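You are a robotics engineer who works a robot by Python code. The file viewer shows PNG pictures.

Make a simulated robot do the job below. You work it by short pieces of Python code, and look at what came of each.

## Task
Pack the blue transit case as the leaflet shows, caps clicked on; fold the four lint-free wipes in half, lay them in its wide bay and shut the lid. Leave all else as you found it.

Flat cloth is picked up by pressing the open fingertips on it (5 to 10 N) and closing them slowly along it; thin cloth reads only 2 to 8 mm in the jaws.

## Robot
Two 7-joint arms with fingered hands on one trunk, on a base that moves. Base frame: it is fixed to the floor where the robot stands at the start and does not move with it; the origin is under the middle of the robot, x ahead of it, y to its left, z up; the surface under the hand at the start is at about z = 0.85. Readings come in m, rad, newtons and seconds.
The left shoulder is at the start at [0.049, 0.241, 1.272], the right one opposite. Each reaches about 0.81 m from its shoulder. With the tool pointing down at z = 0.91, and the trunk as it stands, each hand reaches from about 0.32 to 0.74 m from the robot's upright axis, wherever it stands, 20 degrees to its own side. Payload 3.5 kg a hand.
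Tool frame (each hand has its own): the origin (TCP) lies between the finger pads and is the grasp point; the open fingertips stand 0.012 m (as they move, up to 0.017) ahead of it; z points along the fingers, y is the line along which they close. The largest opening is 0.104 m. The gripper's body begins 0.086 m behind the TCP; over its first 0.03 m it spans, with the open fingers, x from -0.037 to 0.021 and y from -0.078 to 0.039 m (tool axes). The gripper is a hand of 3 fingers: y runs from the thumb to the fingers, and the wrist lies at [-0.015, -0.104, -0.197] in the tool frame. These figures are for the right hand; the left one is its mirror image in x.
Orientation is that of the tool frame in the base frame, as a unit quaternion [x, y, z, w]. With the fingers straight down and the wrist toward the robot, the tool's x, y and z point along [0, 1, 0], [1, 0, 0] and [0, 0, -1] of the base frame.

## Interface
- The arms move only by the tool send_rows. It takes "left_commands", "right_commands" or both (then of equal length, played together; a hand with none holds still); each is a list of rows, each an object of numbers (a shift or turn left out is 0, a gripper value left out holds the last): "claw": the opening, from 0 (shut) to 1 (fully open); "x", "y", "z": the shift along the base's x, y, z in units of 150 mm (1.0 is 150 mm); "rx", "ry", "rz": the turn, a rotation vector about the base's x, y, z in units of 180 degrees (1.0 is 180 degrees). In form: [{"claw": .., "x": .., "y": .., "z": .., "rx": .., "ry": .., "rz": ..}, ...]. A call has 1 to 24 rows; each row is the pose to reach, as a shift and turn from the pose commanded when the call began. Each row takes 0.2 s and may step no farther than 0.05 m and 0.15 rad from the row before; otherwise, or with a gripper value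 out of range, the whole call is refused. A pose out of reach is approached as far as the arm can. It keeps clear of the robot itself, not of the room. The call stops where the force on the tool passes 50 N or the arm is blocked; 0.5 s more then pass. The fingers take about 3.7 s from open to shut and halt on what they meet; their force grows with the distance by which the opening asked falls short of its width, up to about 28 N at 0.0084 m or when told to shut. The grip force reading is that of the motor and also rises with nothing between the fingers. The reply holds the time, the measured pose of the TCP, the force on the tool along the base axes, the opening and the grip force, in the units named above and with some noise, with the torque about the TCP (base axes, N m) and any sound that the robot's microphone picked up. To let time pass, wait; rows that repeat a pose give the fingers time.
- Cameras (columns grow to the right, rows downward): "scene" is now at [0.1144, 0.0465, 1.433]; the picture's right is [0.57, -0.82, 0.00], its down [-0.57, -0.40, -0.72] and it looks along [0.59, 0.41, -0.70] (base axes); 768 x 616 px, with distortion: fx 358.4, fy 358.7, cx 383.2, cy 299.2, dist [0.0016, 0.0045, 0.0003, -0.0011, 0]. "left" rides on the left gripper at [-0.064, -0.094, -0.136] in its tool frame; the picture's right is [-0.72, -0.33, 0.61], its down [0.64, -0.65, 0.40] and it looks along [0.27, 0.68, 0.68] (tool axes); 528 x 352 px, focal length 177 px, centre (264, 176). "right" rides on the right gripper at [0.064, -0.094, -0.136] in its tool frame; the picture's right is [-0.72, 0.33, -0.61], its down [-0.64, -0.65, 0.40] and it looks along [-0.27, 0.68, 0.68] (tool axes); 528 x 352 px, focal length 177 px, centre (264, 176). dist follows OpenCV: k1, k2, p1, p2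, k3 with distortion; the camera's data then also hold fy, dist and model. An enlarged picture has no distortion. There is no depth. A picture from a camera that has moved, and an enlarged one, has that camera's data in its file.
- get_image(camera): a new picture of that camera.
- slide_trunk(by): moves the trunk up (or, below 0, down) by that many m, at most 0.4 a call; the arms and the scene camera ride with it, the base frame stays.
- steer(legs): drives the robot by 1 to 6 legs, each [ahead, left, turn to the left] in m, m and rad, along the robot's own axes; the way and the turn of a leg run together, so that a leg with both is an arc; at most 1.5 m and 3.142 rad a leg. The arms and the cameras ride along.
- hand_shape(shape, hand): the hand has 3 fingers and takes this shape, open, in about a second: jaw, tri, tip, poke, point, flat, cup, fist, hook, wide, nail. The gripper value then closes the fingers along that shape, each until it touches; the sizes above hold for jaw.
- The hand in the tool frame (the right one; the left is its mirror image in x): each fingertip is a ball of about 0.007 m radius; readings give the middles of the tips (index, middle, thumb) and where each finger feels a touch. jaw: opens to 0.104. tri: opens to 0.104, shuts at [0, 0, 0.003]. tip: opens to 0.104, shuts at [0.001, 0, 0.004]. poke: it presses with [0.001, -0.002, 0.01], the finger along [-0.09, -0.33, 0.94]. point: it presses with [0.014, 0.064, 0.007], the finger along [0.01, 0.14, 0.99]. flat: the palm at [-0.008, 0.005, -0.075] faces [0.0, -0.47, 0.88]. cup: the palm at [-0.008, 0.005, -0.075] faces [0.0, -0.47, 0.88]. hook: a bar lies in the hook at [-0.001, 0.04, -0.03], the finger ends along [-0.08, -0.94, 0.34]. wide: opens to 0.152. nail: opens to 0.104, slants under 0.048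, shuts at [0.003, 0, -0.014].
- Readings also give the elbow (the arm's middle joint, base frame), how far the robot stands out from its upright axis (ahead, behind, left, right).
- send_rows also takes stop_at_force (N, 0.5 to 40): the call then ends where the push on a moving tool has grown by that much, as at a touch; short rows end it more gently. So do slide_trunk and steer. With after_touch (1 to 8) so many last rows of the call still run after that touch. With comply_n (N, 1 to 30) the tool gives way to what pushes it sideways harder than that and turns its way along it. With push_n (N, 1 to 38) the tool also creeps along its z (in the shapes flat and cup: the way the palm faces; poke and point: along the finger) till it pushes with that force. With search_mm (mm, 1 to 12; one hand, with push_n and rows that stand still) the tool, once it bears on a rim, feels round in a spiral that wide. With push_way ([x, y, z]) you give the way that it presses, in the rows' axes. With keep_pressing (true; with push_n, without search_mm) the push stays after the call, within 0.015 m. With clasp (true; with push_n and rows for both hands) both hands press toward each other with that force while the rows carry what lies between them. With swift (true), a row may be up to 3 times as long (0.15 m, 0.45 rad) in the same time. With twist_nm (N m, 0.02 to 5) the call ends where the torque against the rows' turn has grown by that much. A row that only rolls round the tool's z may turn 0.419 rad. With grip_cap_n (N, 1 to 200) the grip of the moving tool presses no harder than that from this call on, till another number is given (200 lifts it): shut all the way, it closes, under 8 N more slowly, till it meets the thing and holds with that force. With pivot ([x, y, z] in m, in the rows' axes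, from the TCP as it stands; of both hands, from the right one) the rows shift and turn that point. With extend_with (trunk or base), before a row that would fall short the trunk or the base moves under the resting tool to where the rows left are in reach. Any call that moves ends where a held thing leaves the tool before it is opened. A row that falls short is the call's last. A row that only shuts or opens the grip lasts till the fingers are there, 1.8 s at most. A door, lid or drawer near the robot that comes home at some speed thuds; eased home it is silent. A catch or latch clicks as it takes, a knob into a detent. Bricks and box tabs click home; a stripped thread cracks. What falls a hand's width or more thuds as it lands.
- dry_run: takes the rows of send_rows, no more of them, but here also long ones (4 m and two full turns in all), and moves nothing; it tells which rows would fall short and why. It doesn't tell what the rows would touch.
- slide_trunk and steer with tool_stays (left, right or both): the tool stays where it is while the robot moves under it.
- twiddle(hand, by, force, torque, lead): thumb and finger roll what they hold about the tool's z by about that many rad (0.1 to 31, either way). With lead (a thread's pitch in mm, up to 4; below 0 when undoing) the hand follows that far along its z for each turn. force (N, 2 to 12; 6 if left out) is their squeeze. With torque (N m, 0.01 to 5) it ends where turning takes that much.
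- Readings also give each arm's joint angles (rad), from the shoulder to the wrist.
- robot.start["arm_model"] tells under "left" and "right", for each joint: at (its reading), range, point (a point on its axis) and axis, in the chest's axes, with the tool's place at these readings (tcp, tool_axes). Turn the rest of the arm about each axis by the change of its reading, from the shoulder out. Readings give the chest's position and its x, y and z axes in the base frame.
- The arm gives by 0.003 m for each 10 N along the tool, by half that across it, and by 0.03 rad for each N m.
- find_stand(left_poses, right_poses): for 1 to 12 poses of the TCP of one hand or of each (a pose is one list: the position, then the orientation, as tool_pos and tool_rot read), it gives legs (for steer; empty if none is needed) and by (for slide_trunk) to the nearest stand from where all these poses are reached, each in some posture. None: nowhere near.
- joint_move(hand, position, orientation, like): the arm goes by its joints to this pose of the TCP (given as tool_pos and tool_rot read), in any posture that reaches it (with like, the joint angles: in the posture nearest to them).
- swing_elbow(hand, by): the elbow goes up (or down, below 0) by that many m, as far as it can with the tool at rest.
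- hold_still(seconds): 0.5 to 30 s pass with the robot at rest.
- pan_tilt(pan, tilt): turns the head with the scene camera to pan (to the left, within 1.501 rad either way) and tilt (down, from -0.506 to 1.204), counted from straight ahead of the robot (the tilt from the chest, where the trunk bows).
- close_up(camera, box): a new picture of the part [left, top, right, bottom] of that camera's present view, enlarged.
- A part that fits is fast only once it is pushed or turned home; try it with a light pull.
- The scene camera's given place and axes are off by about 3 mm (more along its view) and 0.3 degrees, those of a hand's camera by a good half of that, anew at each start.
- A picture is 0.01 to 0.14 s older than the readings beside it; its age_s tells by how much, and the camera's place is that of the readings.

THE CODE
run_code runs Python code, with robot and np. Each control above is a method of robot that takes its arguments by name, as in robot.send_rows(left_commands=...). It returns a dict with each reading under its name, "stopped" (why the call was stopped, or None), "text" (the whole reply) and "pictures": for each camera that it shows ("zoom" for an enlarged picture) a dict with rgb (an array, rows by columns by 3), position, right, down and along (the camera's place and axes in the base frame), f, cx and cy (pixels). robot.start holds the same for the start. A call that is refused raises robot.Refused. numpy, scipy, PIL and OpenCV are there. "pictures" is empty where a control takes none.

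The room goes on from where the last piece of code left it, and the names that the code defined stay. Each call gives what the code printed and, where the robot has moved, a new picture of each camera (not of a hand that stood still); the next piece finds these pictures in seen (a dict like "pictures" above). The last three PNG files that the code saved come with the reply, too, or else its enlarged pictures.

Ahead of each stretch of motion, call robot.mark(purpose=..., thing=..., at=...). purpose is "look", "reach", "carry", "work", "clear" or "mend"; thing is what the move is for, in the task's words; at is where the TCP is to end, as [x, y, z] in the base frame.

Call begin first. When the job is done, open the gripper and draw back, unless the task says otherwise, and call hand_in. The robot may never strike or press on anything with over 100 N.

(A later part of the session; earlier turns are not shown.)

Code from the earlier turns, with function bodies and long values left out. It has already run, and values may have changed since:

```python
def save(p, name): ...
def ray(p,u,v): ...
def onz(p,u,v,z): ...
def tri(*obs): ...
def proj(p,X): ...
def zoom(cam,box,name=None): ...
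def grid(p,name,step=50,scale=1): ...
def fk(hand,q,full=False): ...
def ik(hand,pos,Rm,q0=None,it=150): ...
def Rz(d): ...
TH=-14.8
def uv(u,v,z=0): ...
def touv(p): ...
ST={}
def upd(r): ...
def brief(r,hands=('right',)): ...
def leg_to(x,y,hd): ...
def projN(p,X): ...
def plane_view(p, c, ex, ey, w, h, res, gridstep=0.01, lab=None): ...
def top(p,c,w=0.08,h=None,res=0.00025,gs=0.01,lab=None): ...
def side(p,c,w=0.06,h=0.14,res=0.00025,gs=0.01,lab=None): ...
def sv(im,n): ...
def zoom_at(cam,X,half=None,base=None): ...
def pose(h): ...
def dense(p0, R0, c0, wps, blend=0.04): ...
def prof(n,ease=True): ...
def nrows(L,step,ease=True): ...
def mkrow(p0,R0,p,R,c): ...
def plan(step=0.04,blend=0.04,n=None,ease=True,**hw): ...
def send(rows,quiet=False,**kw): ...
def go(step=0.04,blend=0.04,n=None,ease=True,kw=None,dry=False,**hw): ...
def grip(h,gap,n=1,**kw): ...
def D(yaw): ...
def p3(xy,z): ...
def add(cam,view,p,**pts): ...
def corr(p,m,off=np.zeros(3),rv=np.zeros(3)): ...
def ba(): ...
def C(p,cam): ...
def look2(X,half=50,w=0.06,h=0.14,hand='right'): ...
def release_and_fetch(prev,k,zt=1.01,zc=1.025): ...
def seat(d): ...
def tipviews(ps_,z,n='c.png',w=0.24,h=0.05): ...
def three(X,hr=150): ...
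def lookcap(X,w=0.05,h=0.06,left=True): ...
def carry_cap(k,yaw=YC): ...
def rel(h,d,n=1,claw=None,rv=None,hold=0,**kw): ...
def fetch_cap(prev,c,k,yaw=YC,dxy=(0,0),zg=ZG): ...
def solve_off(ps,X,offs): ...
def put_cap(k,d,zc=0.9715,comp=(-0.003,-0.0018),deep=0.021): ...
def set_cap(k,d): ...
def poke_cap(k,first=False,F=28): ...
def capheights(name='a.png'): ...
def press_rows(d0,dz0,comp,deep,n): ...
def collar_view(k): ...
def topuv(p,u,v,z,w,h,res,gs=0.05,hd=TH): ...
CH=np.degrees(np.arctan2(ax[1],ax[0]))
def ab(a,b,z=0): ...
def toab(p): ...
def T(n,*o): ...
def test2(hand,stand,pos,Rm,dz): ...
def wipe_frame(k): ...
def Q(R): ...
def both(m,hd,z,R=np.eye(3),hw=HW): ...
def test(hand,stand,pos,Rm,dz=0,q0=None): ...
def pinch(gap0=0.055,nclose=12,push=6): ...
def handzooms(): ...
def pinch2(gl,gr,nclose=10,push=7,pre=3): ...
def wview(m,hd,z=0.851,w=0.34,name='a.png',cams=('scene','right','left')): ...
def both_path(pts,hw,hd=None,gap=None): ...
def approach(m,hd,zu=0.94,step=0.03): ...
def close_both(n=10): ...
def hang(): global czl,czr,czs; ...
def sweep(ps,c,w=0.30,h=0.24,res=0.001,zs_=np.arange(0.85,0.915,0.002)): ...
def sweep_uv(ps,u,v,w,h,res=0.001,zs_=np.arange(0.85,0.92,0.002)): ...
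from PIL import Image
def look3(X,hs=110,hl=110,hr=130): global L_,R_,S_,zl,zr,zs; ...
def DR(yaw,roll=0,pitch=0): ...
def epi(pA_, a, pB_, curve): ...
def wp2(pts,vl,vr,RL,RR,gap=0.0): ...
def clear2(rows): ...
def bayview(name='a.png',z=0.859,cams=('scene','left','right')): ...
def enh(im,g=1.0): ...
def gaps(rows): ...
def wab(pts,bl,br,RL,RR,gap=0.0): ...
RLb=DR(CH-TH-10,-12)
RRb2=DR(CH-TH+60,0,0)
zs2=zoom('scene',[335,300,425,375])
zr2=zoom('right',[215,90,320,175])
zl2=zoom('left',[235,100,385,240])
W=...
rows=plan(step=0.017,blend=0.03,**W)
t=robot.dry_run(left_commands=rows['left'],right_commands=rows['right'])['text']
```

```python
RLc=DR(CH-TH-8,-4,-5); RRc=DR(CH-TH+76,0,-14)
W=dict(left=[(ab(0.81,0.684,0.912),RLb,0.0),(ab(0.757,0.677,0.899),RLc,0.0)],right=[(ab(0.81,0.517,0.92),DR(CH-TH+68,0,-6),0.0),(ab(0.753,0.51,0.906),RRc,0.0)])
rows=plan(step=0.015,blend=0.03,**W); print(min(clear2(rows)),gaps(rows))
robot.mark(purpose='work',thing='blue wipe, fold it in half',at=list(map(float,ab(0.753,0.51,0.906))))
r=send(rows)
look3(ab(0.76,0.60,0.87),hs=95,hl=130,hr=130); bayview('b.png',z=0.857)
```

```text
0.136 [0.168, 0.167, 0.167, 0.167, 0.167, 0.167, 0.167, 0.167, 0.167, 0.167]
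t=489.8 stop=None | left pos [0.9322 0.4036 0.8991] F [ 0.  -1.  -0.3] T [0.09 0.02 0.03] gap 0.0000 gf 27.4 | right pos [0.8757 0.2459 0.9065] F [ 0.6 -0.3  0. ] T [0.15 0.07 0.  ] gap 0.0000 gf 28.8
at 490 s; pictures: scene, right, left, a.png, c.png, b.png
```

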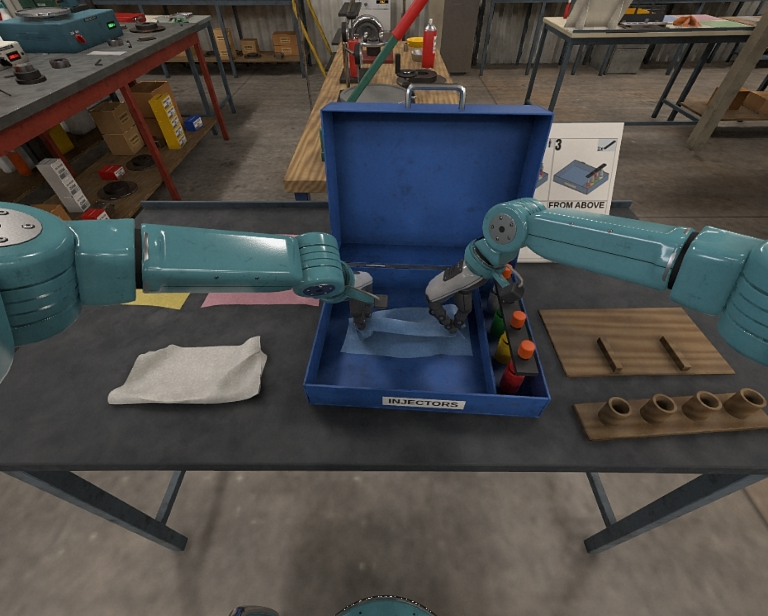

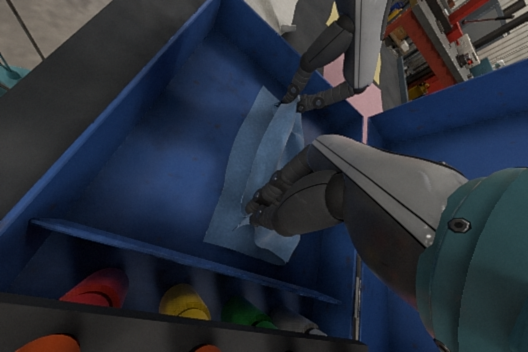

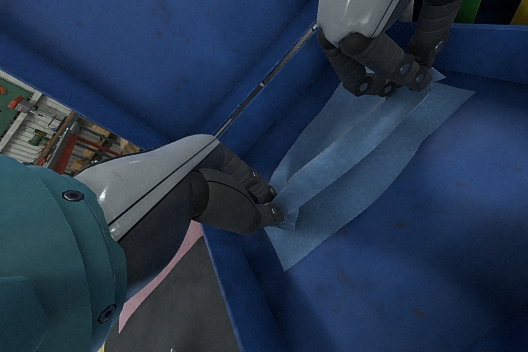

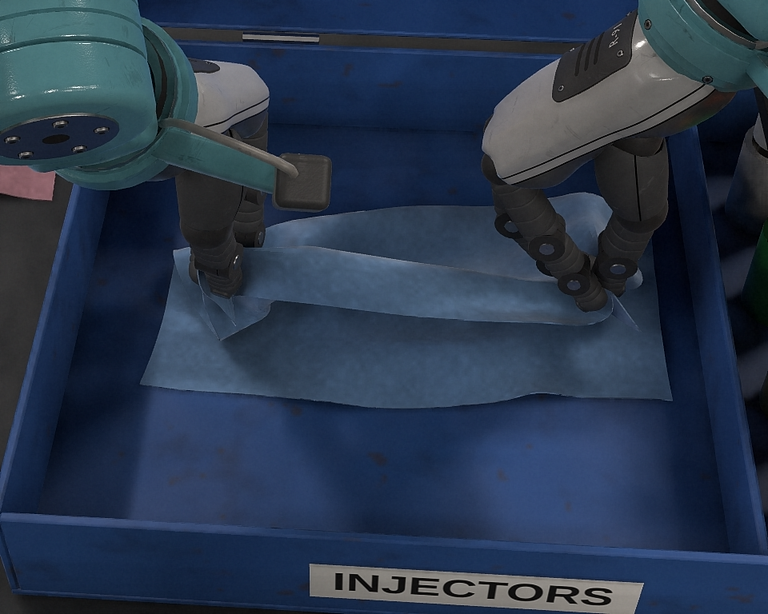

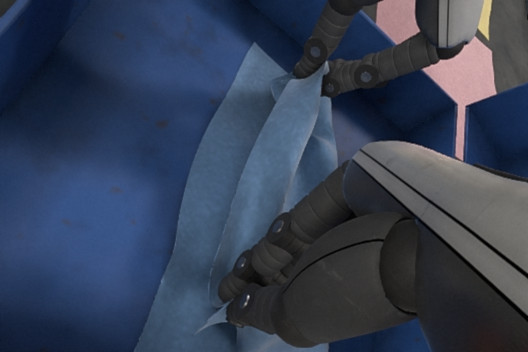

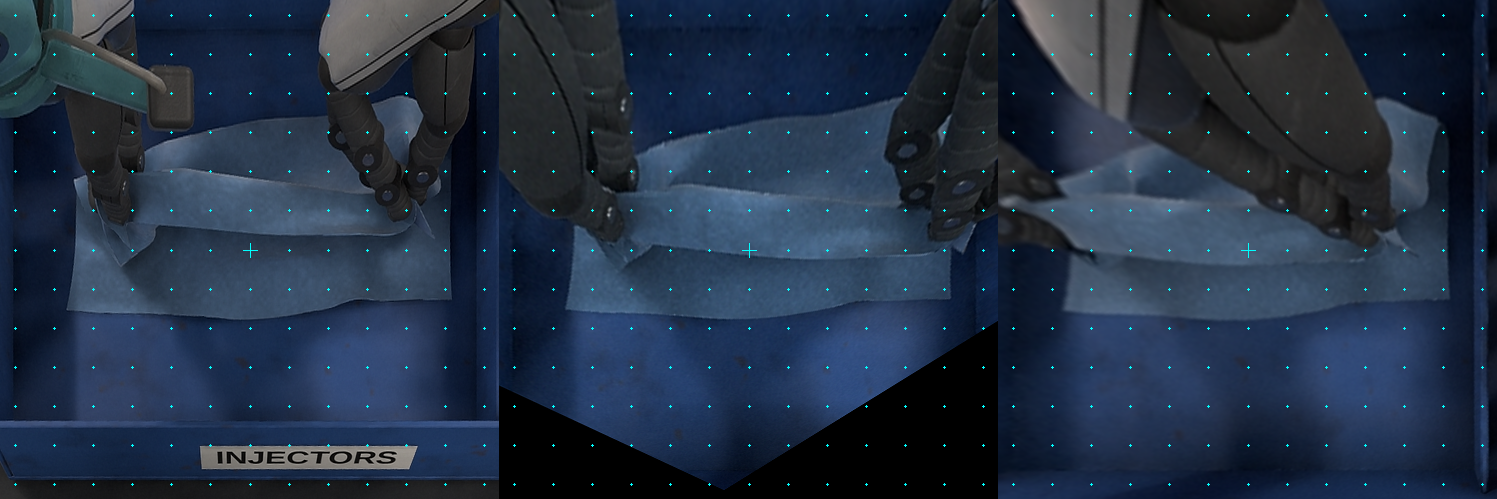

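```python
robot.mark(purpose='work',thing='blue wipe, set its corners together',at=list(map(float,ab(0.748,0.51,0.874))))
W=dict(left=[(ab(0.745,0.672,0.892),RLc,0.0),(ab(0.749,0.678,0.877),RLc,0.0)],right=[(ab(0.746,0.505,0.893),RRc,0.0),(ab(0.748,0.511,0.876),RRc,0.0)])
r=go(step=0.01,blend=0.006,**W)
RRd=DR(CH-TH+78,0,5)
W=dict(right=[(ab(0.747,0.508,0.874),RRd,0.03)])
r=go(step=0.03,n=5,**W)
look3(ab(0.76,0.60,0.87),hs=95,hl=130,hr=130); bayview('b.png',z=0.859)
```

```text
t=491.2 stop=None | left pos [0.9248 0.4069 0.8778] F [-0.7 -1.5  2.9] T [0.18 0.   0.06] gap 0.0000 gf 28.0 | right pos [0.8706 0.2497 0.876 ] F [0.1 0.1 0.7] T [ 0.06  0.   -0.01] gap 0.0000 gf 28.1
t=492.7 stop=None | right pos [0.8698 0.2464 0.8738] F [-0.1 -0.2  0.2] T [-0.01 -0.02  0.01] gap 0.0288 gf 0.2
at 493 s; pictures: scene, right, left, a.png, c.png, b.png
```

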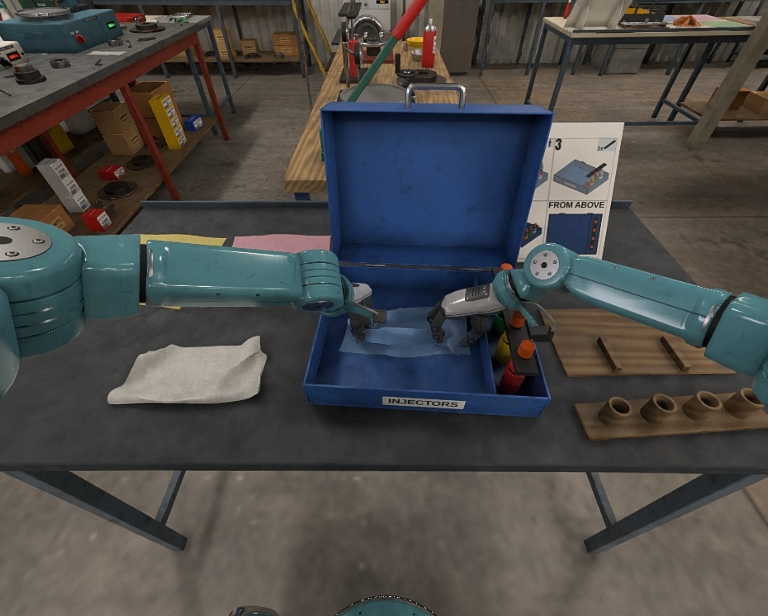

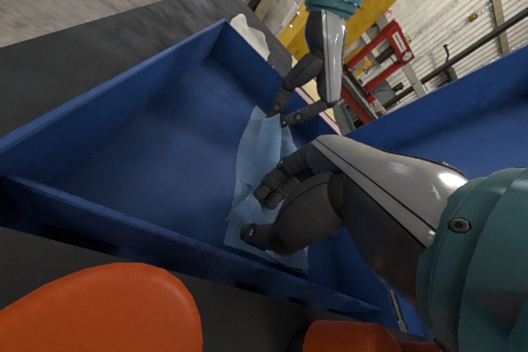

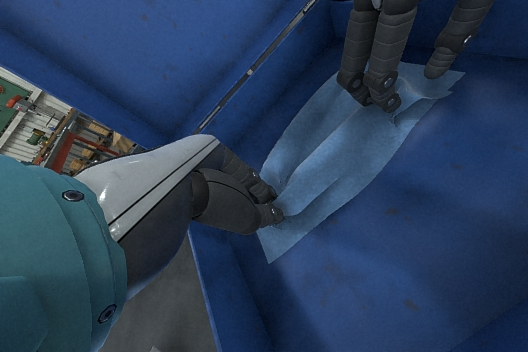

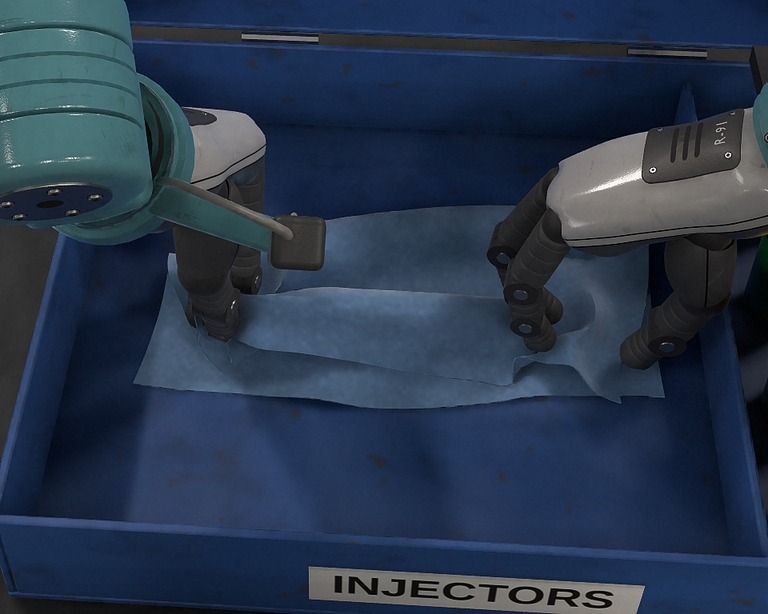

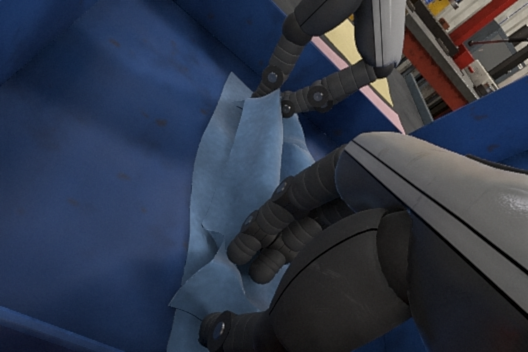

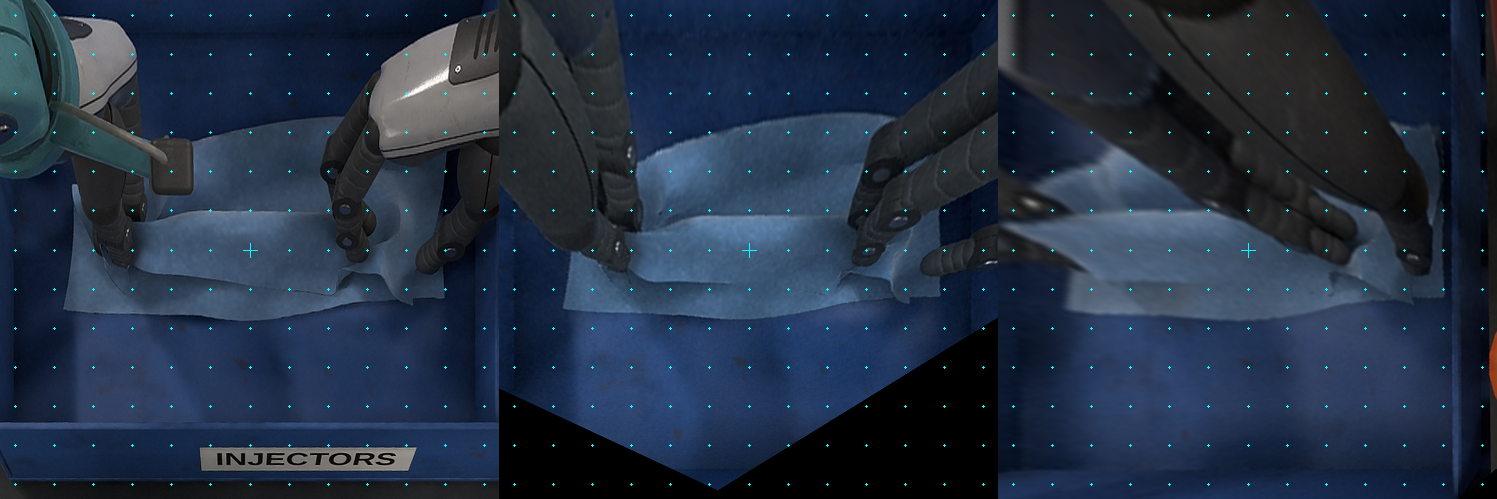

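```python
p,Rm=pose('right'); print(toab(p+Rm@[0.064,-0.094,-0.136]), [toab(p+Rm@np.array(f)) for f in ST['right_fingertips']])
p,Rm=pose('left'); print([toab(p+Rm@np.array(f)) for f in ST['left_fingertips']])
zs2=zoom('scene',[335,305,405,365]); sv(enh(zs2['rgb']),'a.png'); S2=C(zs2,'scene')
zl2=zoom('left',[235,175,355,275]); sv(np.array(Image.fromarray(enh(zl2['rgb'])).resize((1056,704),Image.LANCZOS)),'b.png'); L2=C(zl2,'left')
zs3=zoom('scene',[480,290,570,390]); sv(zs3['rgb'],'c.png')
```

```text
[0.6632 0.4181 1.001 ] [array([0.7467, 0.5309, 0.8723]), array([0.7638, 0.527 , 0.8718]), array([0.7437, 0.486 , 0.8694])]
[array([0.7527, 0.6705, 0.873 ]), array([0.7486, 0.6885, 0.8733]), array([0.744 , 0.6784, 0.8744])]
at 493 s; pictures: a.png, b.png, c.png
```

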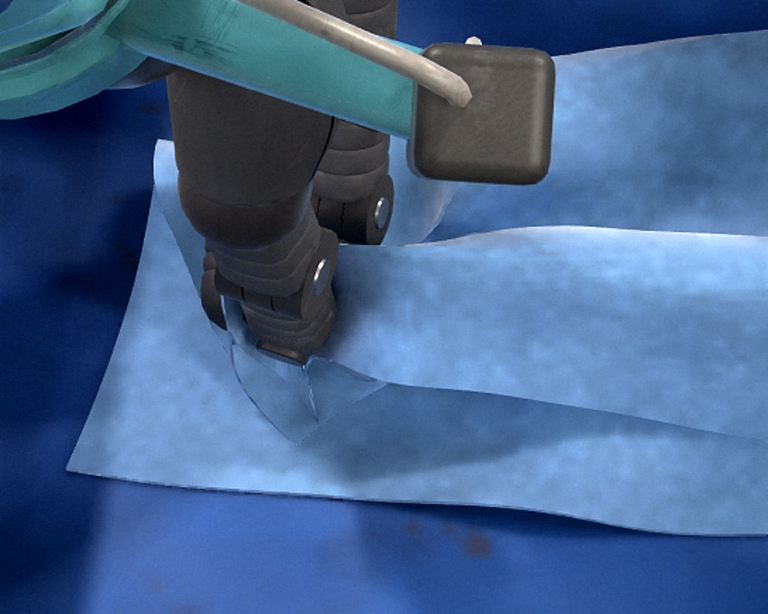

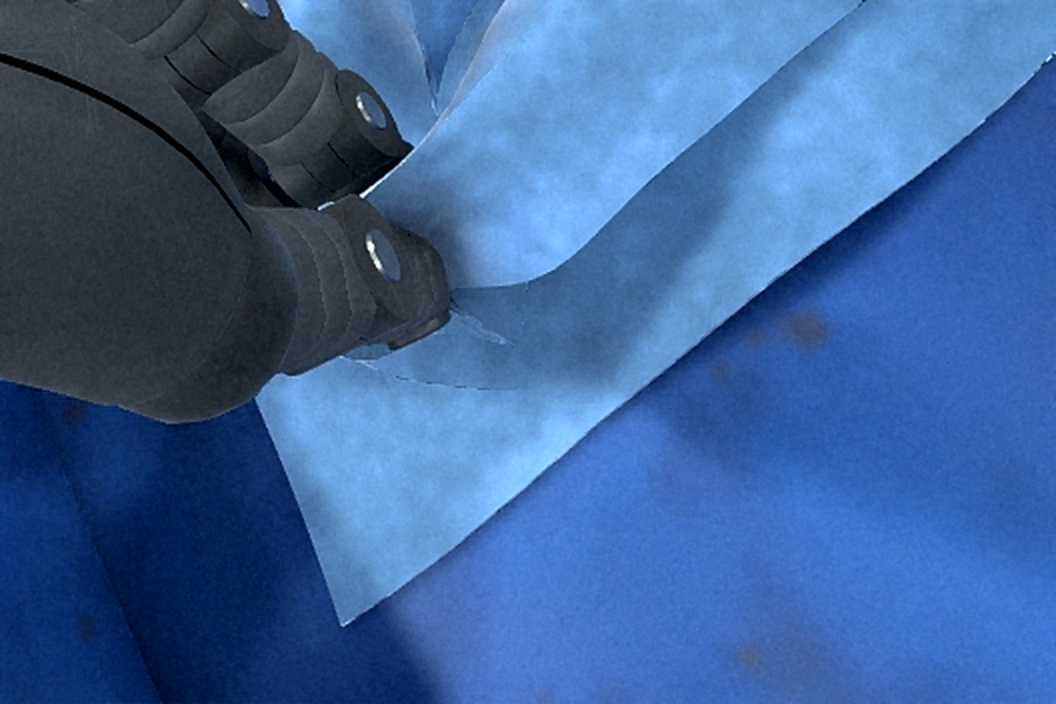

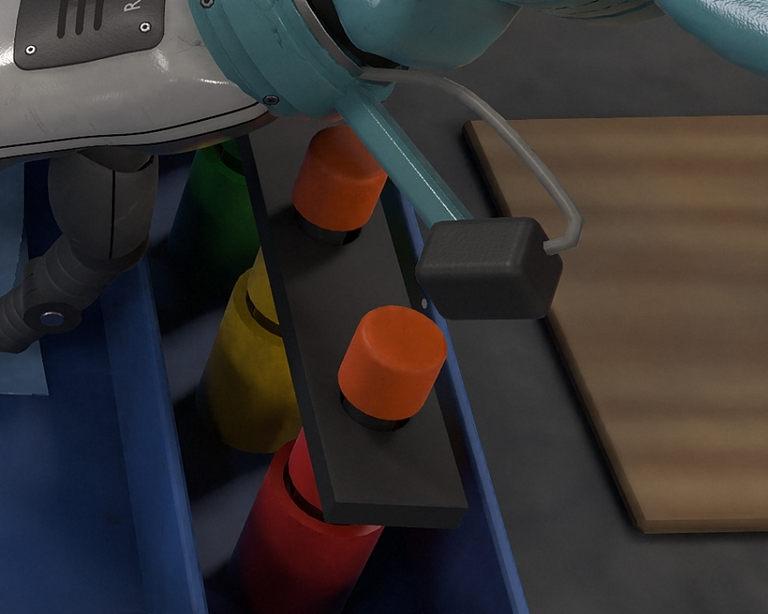

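```python
robot.mark(purpose='work',thing='blue wipe, straighten its top edge',at=list(map(float,ab(0.745,0.703,0.878))))
grip('right',0.03,n=2,push_n=3.0); print(ST.get('right_touch'))
r=go(left=[(ab(0.747,0.685,0.886),RLc,0.0),(ab(0.744,0.703,0.884),DR(CH-TH-12,-2,-5),0.0),(ab(0.744,0.704,0.879),DR(CH-TH-12,-2,-5),0.0)],step=0.008,blend=0.004)
brief(r,('right',))
look3(ab(0.76,0.60,0.87),hs=95,hl=130,hr=130); bayview('b.png',z=0.859)
```

```text
t=493.4 stop=None | right pos [0.8695 0.246  0.8717] F [-0.7  0.5  0.7] T [-0.11 -0.06 -0.07] gap 0.0292 gf 0.1
[[0.004, 0.0076, 0.0039], [-0.0078, 0.0092, 0.0029], [-0.0006, -0.0107, 0.002]]
t=495.1 stop=None | left pos [0.928  0.4336 0.8786] F [ 0.3 -1.   1.6] T [0.14 0.05 0.05] gap 0.0000 gf 27.9
t=495.1 stop=None | right pos [0.8696 0.246  0.8716] F [-0.7  0.3  0.9] T [-0.12 -0.07 -0.06] gap 0.0292 gf 0.0
at 495 s; pictures: scene, left, a.png, c.png, b.png
```

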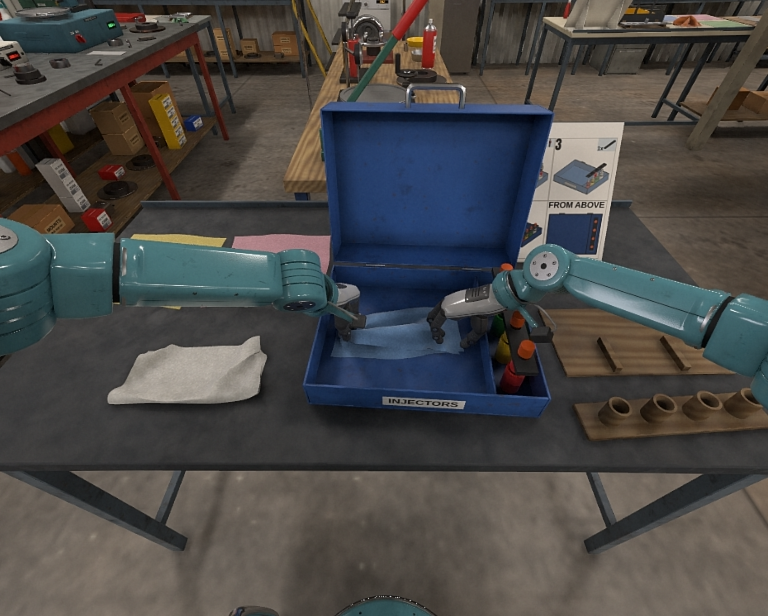

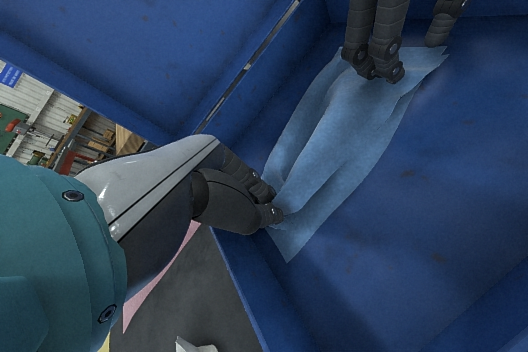

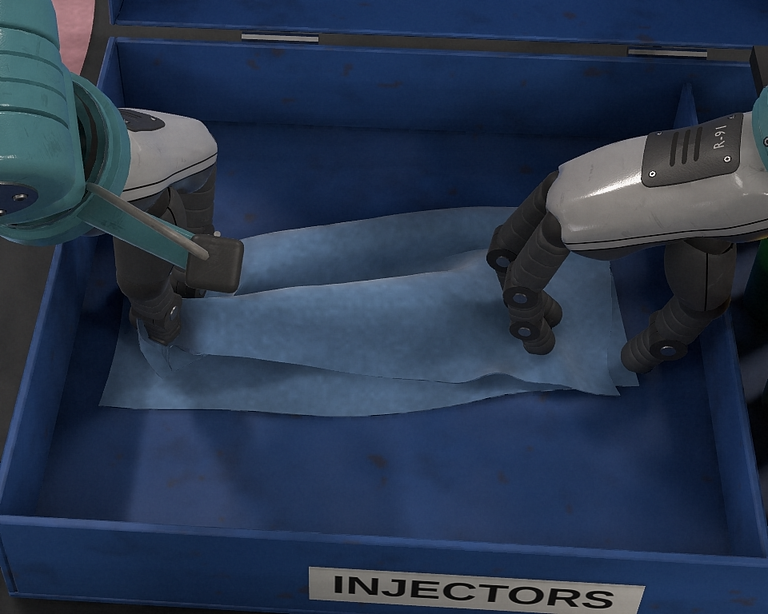

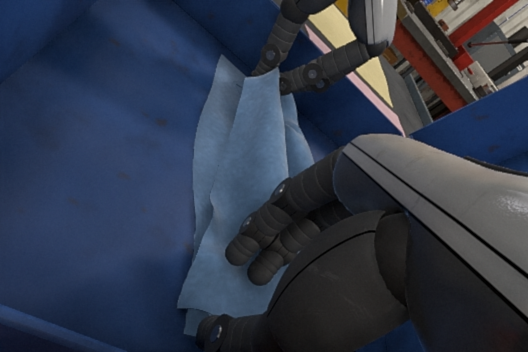

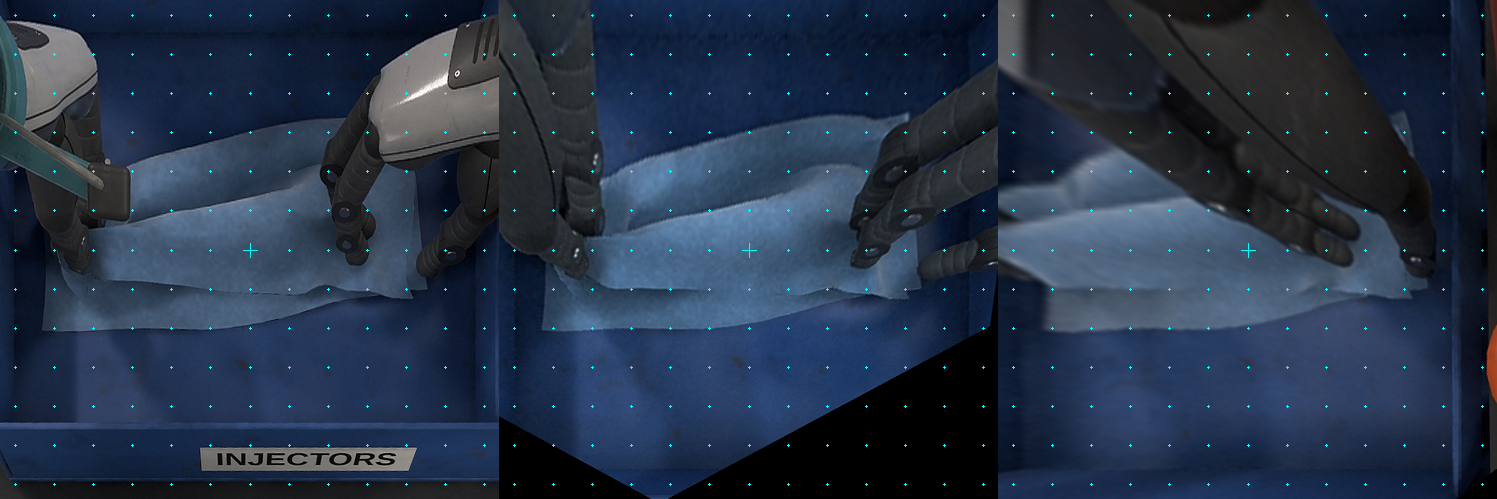

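```python
RLd=DR(CH-TH-52,0,-12)
r=go(left=[(ab(0.741,0.704,0.884),DR(CH-TH-35,0,-8),0.0),(ab(0.736,0.705,0.880),RLd,0.0)],step=0.03)
robot.mark(purpose='clear',thing='folded blue wipe',at=list(map(float,ab(0.74,0.70,0.95))))
grip('left',0.022)
W=dict(left=[(ab(0.736,0.705,0.905),RLd,0.024),(ab(0.745,0.705,0.955),RLd,0.03)],right=[(ab(0.747,0.512,0.91),RRd,0.03),(ab(0.745,0.525,0.965),DR(CH-TH+65,0,0),0.03)])
r=go(step=0.02,**W)
look3(ab(0.76,0.60,0.87),hs=95,hl=130,hr=130); bayview('b.png',z=0.859)
```

```text
t=497.6 stop=None | left pos [0.9207 0.4369 0.8799] F [ 0.1 -0.4  0.1] T [0.09 0.01 0.03] gap 0.0000 gf 28.4
t=499.0 stop=None | left pos [0.9207 0.4369 0.8798] F [ 0.6 -0.1  0.6] T [ 0.07  0.08 -0.02] gap 0.0241 gf 8.0
t=501.2 stop=None | left pos [0.9293 0.4347 0.9546] F [ 0.2 -0.5 -0.1] T [0.1  0.02 0.02] gap 0.0295 gf 0.0 | right pos [0.8725 0.263  0.9651] F [-0.5 -0.1 -0.5] T [ 0.04 -0.08 -0.03] gap 0.0292 gf 0.1
at 501 s; pictures: scene, right, left, a.png, c.png, b.png
```

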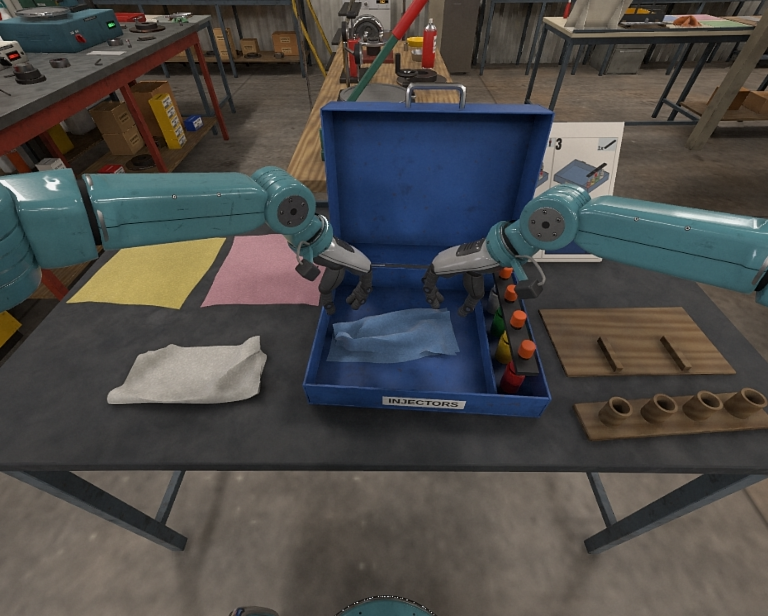

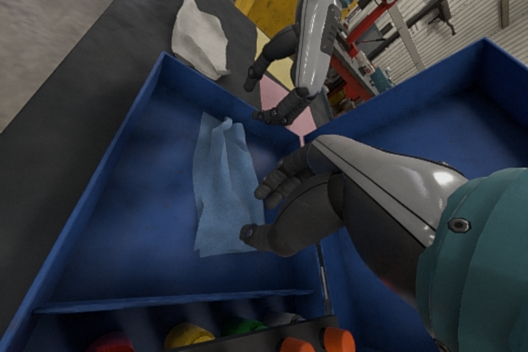

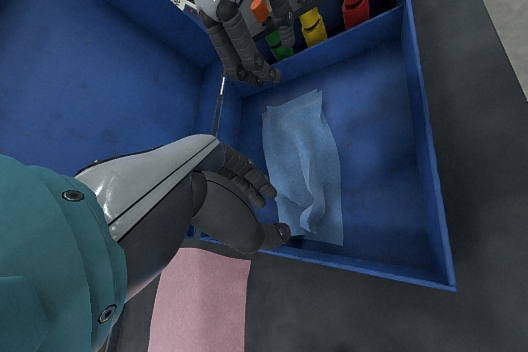

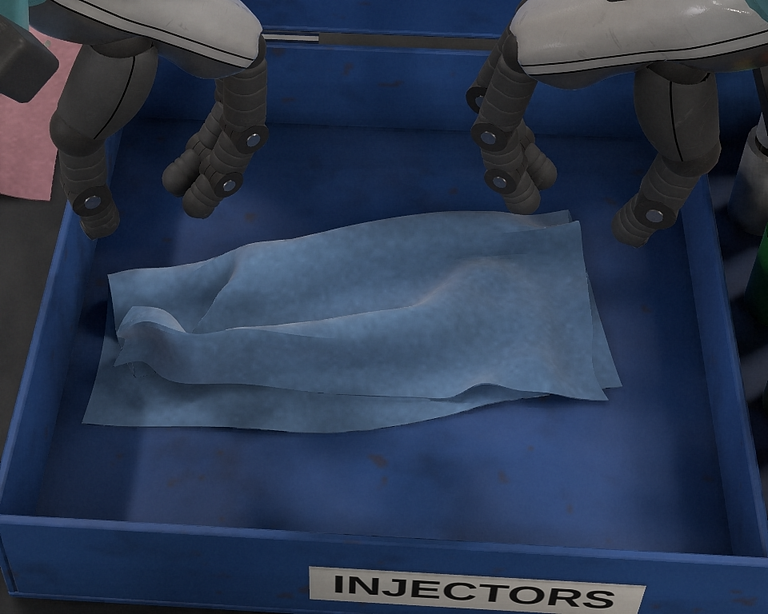

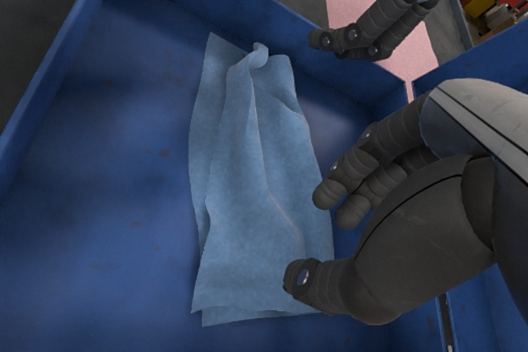

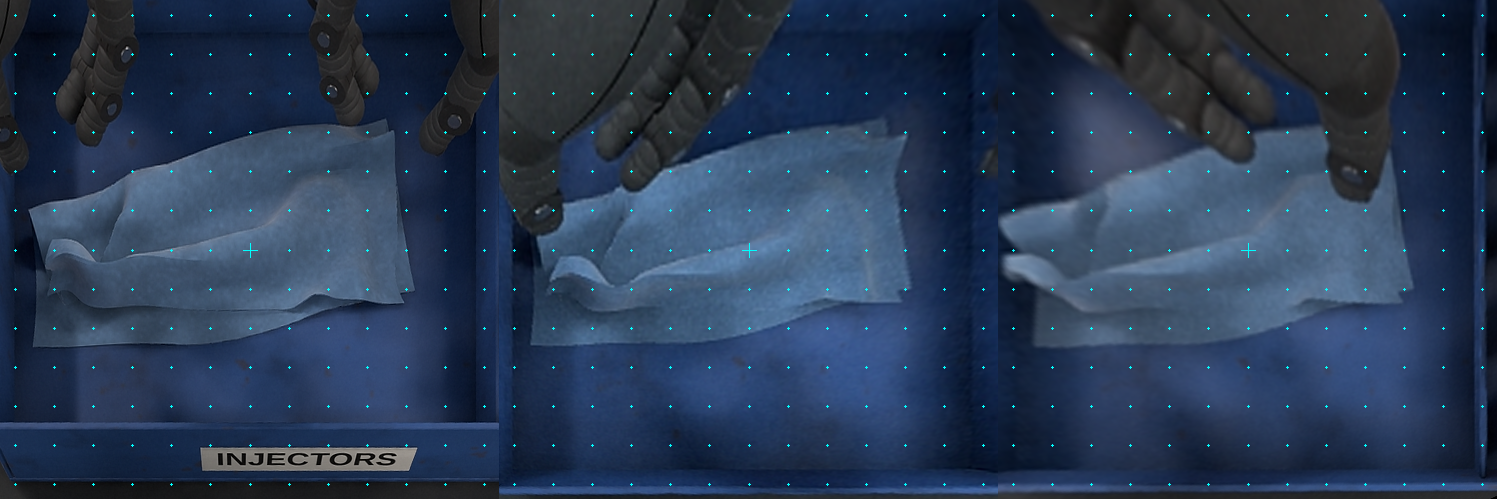

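```python
zs2=zoom('scene',[320,315,380,365]); sv(enh(zs2['rgb']),'a.png'); S2=C(zs2,'scene')
zl2=zoom('left',[270,185,360,255]); sv(np.array(Image.fromarray(enh(zl2['rgb'])).resize((1056,704),Image.LANCZOS)),'b.png'); L2=C(zl2,'left')
zr2=zoom('right',[185,100,270,160]); sv(np.array(Image.fromarray(enh(zr2['rgb'])).resize((1056,704),Image.LANCZOS)),'c.png'); R2=C(zr2,'right')
```

```text
at 501 s; pictures: a.png, b.png, c.png
```

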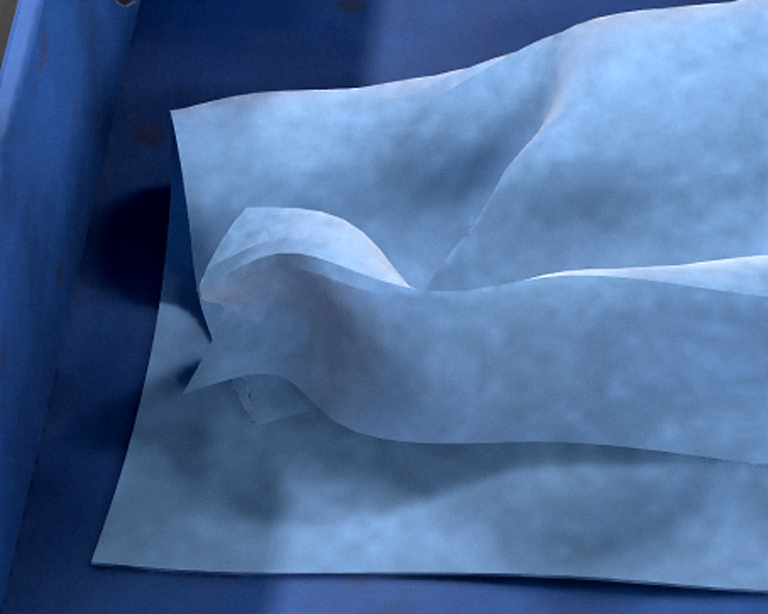

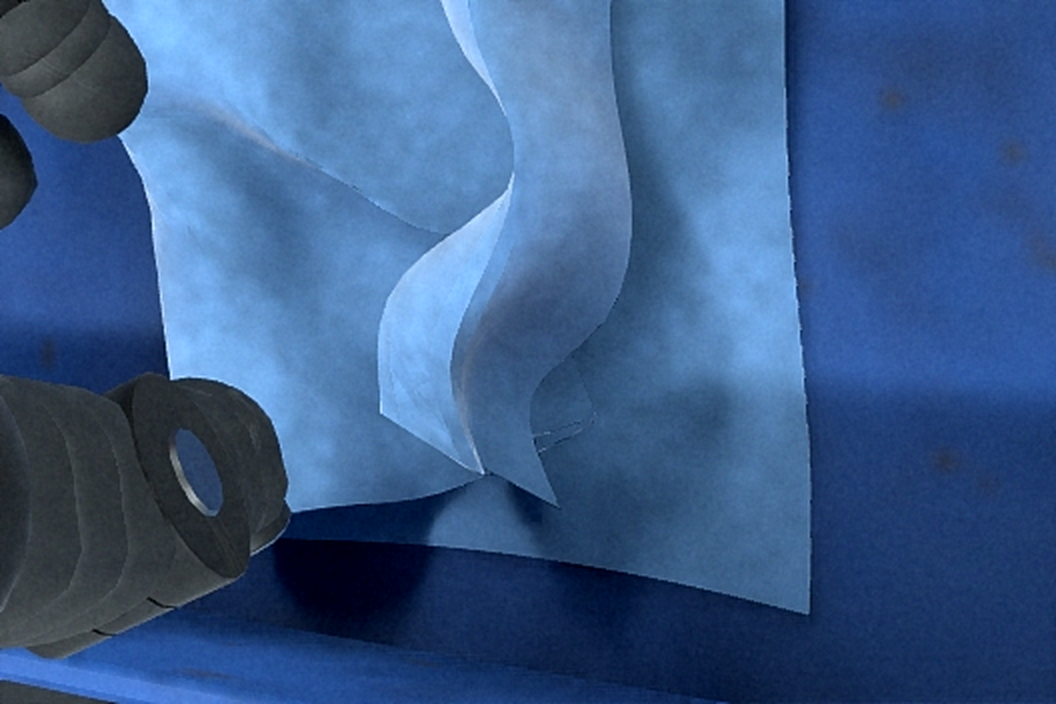

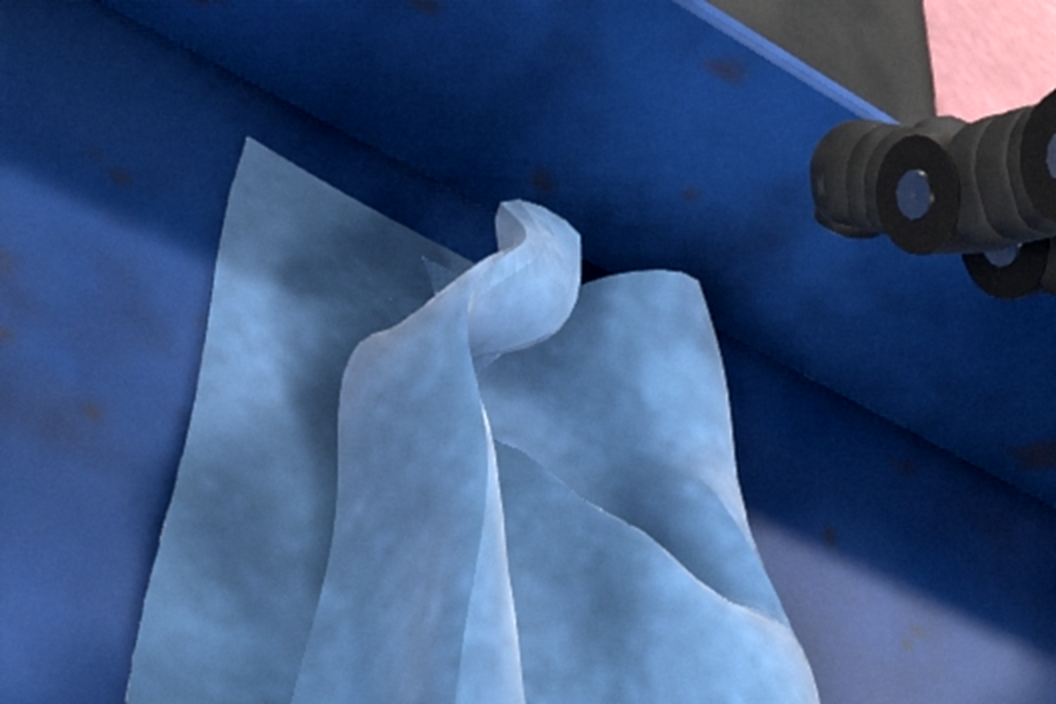

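```python
TL=T('TL',(S2,183,393),(L2,559/2,508/2),(R2,422/2,255/2))
BL=T('BL',(S2,92,563),(L2,809/2,613/2),(R2,246/2,136/2)); print(np.linalg.norm(TL-BL))
T('apex',(S2,199,292),(L2,484/2,474/2),(R2,505/2,203/2))
T('back',(S2,246,208),(L2,381/2,412/2),(R2,580/2,236/2))
T('foldL',(S2,171,110),(R2,698/2,280/2))
```

```text
TL [0.9194 0.4627 0.8585] ab [0.7267 0.7289 0.8585] uv [0.7708 0.6822 0.8585] [0.0006, 0.0007, 0.0003]
BL [0.8937 0.4807 0.8561] ab [0.6966 0.7378 0.8561] uv [0.7412 0.693  0.8561] [0.0006, 0.0008, 0.0003]
0.031536802339132655
apex [0.9218 0.4577 0.8795] ab [0.7305 0.7249 0.8795] uv [0.7743 0.678  0.8795] [0.0007, 0.001, 0.001]
back [0.93   0.4484 0.8863] ab [0.7413 0.7186 0.8863] uv [0.7846 0.6711 0.8863] [0.0005, 0.0006, 0.0005]
foldL [0.9609 0.4555 0.8763] ab [0.7684 0.7352 0.8763] uv [0.8127 0.6859 0.8763] [0.0002, 0.0002]
at 501 s; pictures: none, as the robot has not moved
```

```python
def drive(u,v,**kw):
    tg=uv(u,v); leg=leg_to(tg[0],tg[1],np.radians(TH))
    r=upd(robot.steer(legs=[list(map(float,leg))],**kw)); brief(r,('left','right'))
    print('base',touv(np.r_[ST['robot x, y, heading'][:2],0]),np.degrees(ST['robot x, y, heading'][2]),'L',touv(pose('left')[0]),'R',touv(pose('right')[0])); return r
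robot.mark(purpose='reach',thing='folded white wipe',at=list(map(float,uv(0.785,0.82,0.965))))
drive(0.232,0.92)
def tview(u,v,name='a.png',z=0.855,w=0.36,h=0.30,cams=('scene','left','right'),half=130):
    ims=[]
    for c in cams:
        p=robot.get_image(camera=c)['pictures'][c]
        if c=='scene': p=zoom_at('scene',uv(u,v,z),half=half,base=p)
        ims.append(topuv(C(p,c),u,v,z,w,h,w/500,gs=0.025))
    sv(np.hstack(ims),name)
look3(uv(0.72,0.92,0.86),hs=100,hl=120,hr=120); tview(0.72,0.92,'b.png')
```

```text
t=503.8 stop=None | left pos [1.018  0.7619 0.9548] F [ 0.5 -0.5  0.4] T [0.12 0.05 0.01] gap 0.0295 gf 0.0 | right pos [0.9613 0.591  0.965 ] F [0.  0.2 0.5] T [-0.06  0.03  0.01] gap 0.0292 gf 0.1
base [0.2339 0.9169 0.    ] -14.839606893888321 L [0.7896 0.9967 0.9548] R [0.7784 0.817  0.965 ]
at 504 s; pictures: scene, right, left, a.png, c.png, b.png
```

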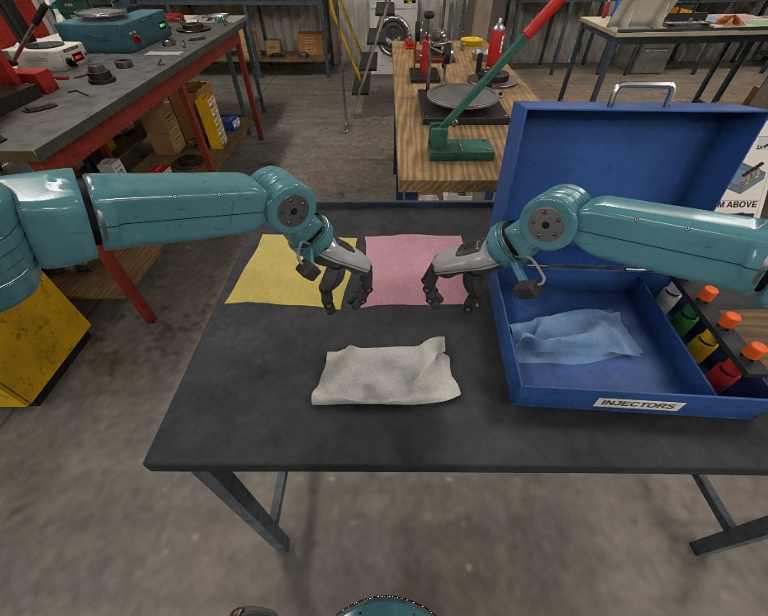

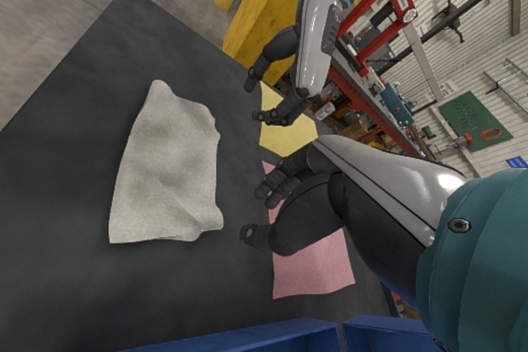

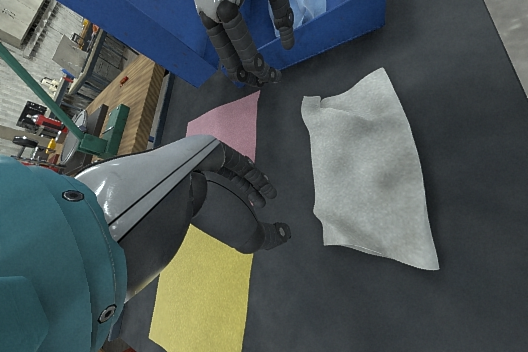

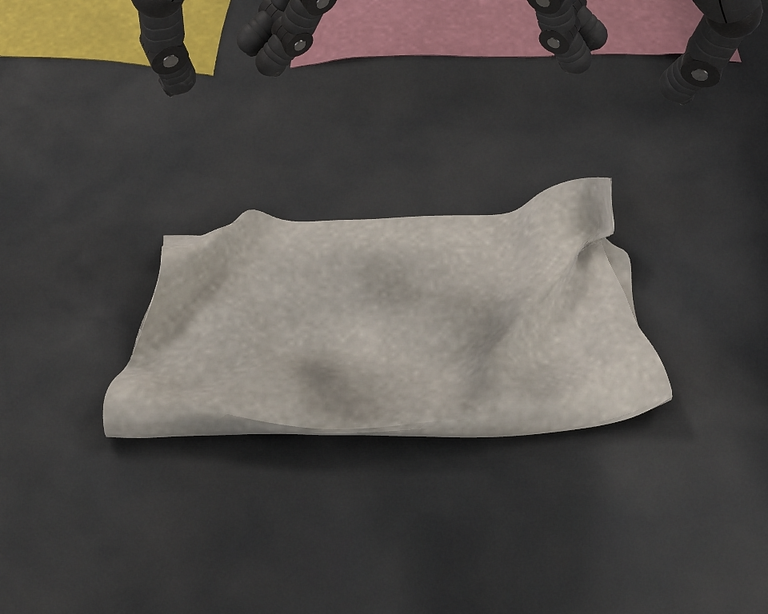

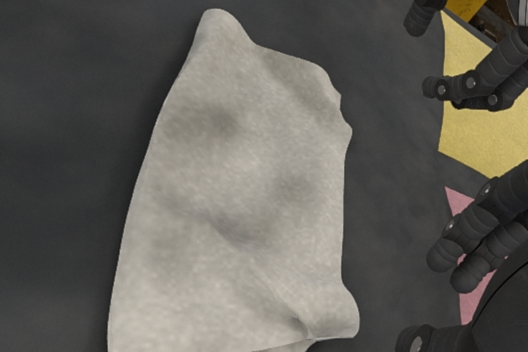

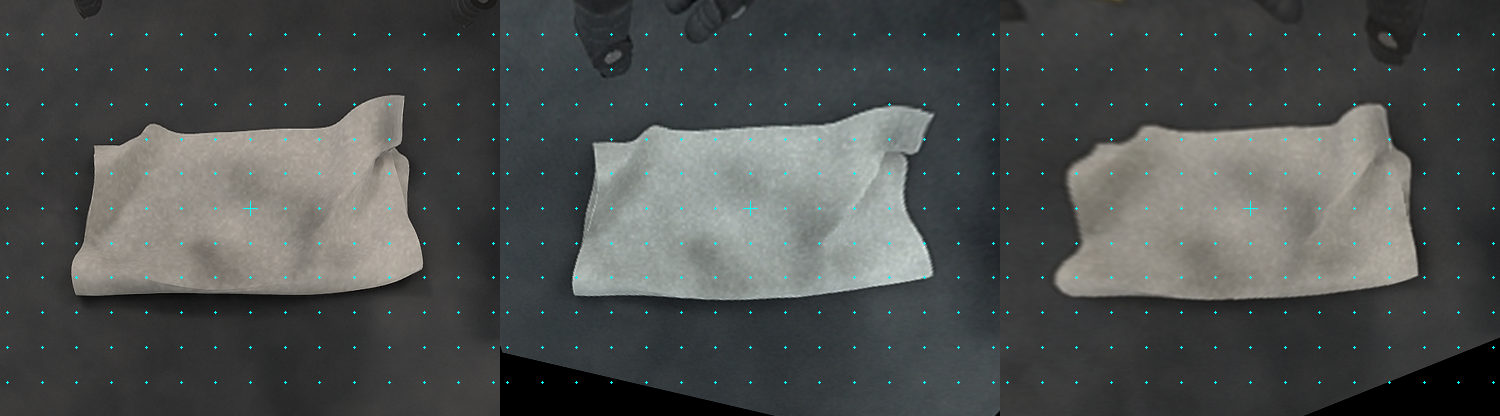

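```python
zs2=zoom('scene',[410,325,470,375]); sv(enh(zs2['rgb']),'a.png'); S2=C(zs2,'scene')
zl2=zoom('left',[290,80,360,135]); sv(enh(zl2['rgb']),'b.png'); L2=C(zl2,'left')
zr2=zoom('right',[165,195,245,255]); sv(np.array(Image.fromarray(enh(zr2['rgb'])).resize((1056,704),Image.LANCZOS)),'c.png'); R2=C(zr2,'right')
```

```text
at 504 s; pictures: a.png, b.png, c.png
```

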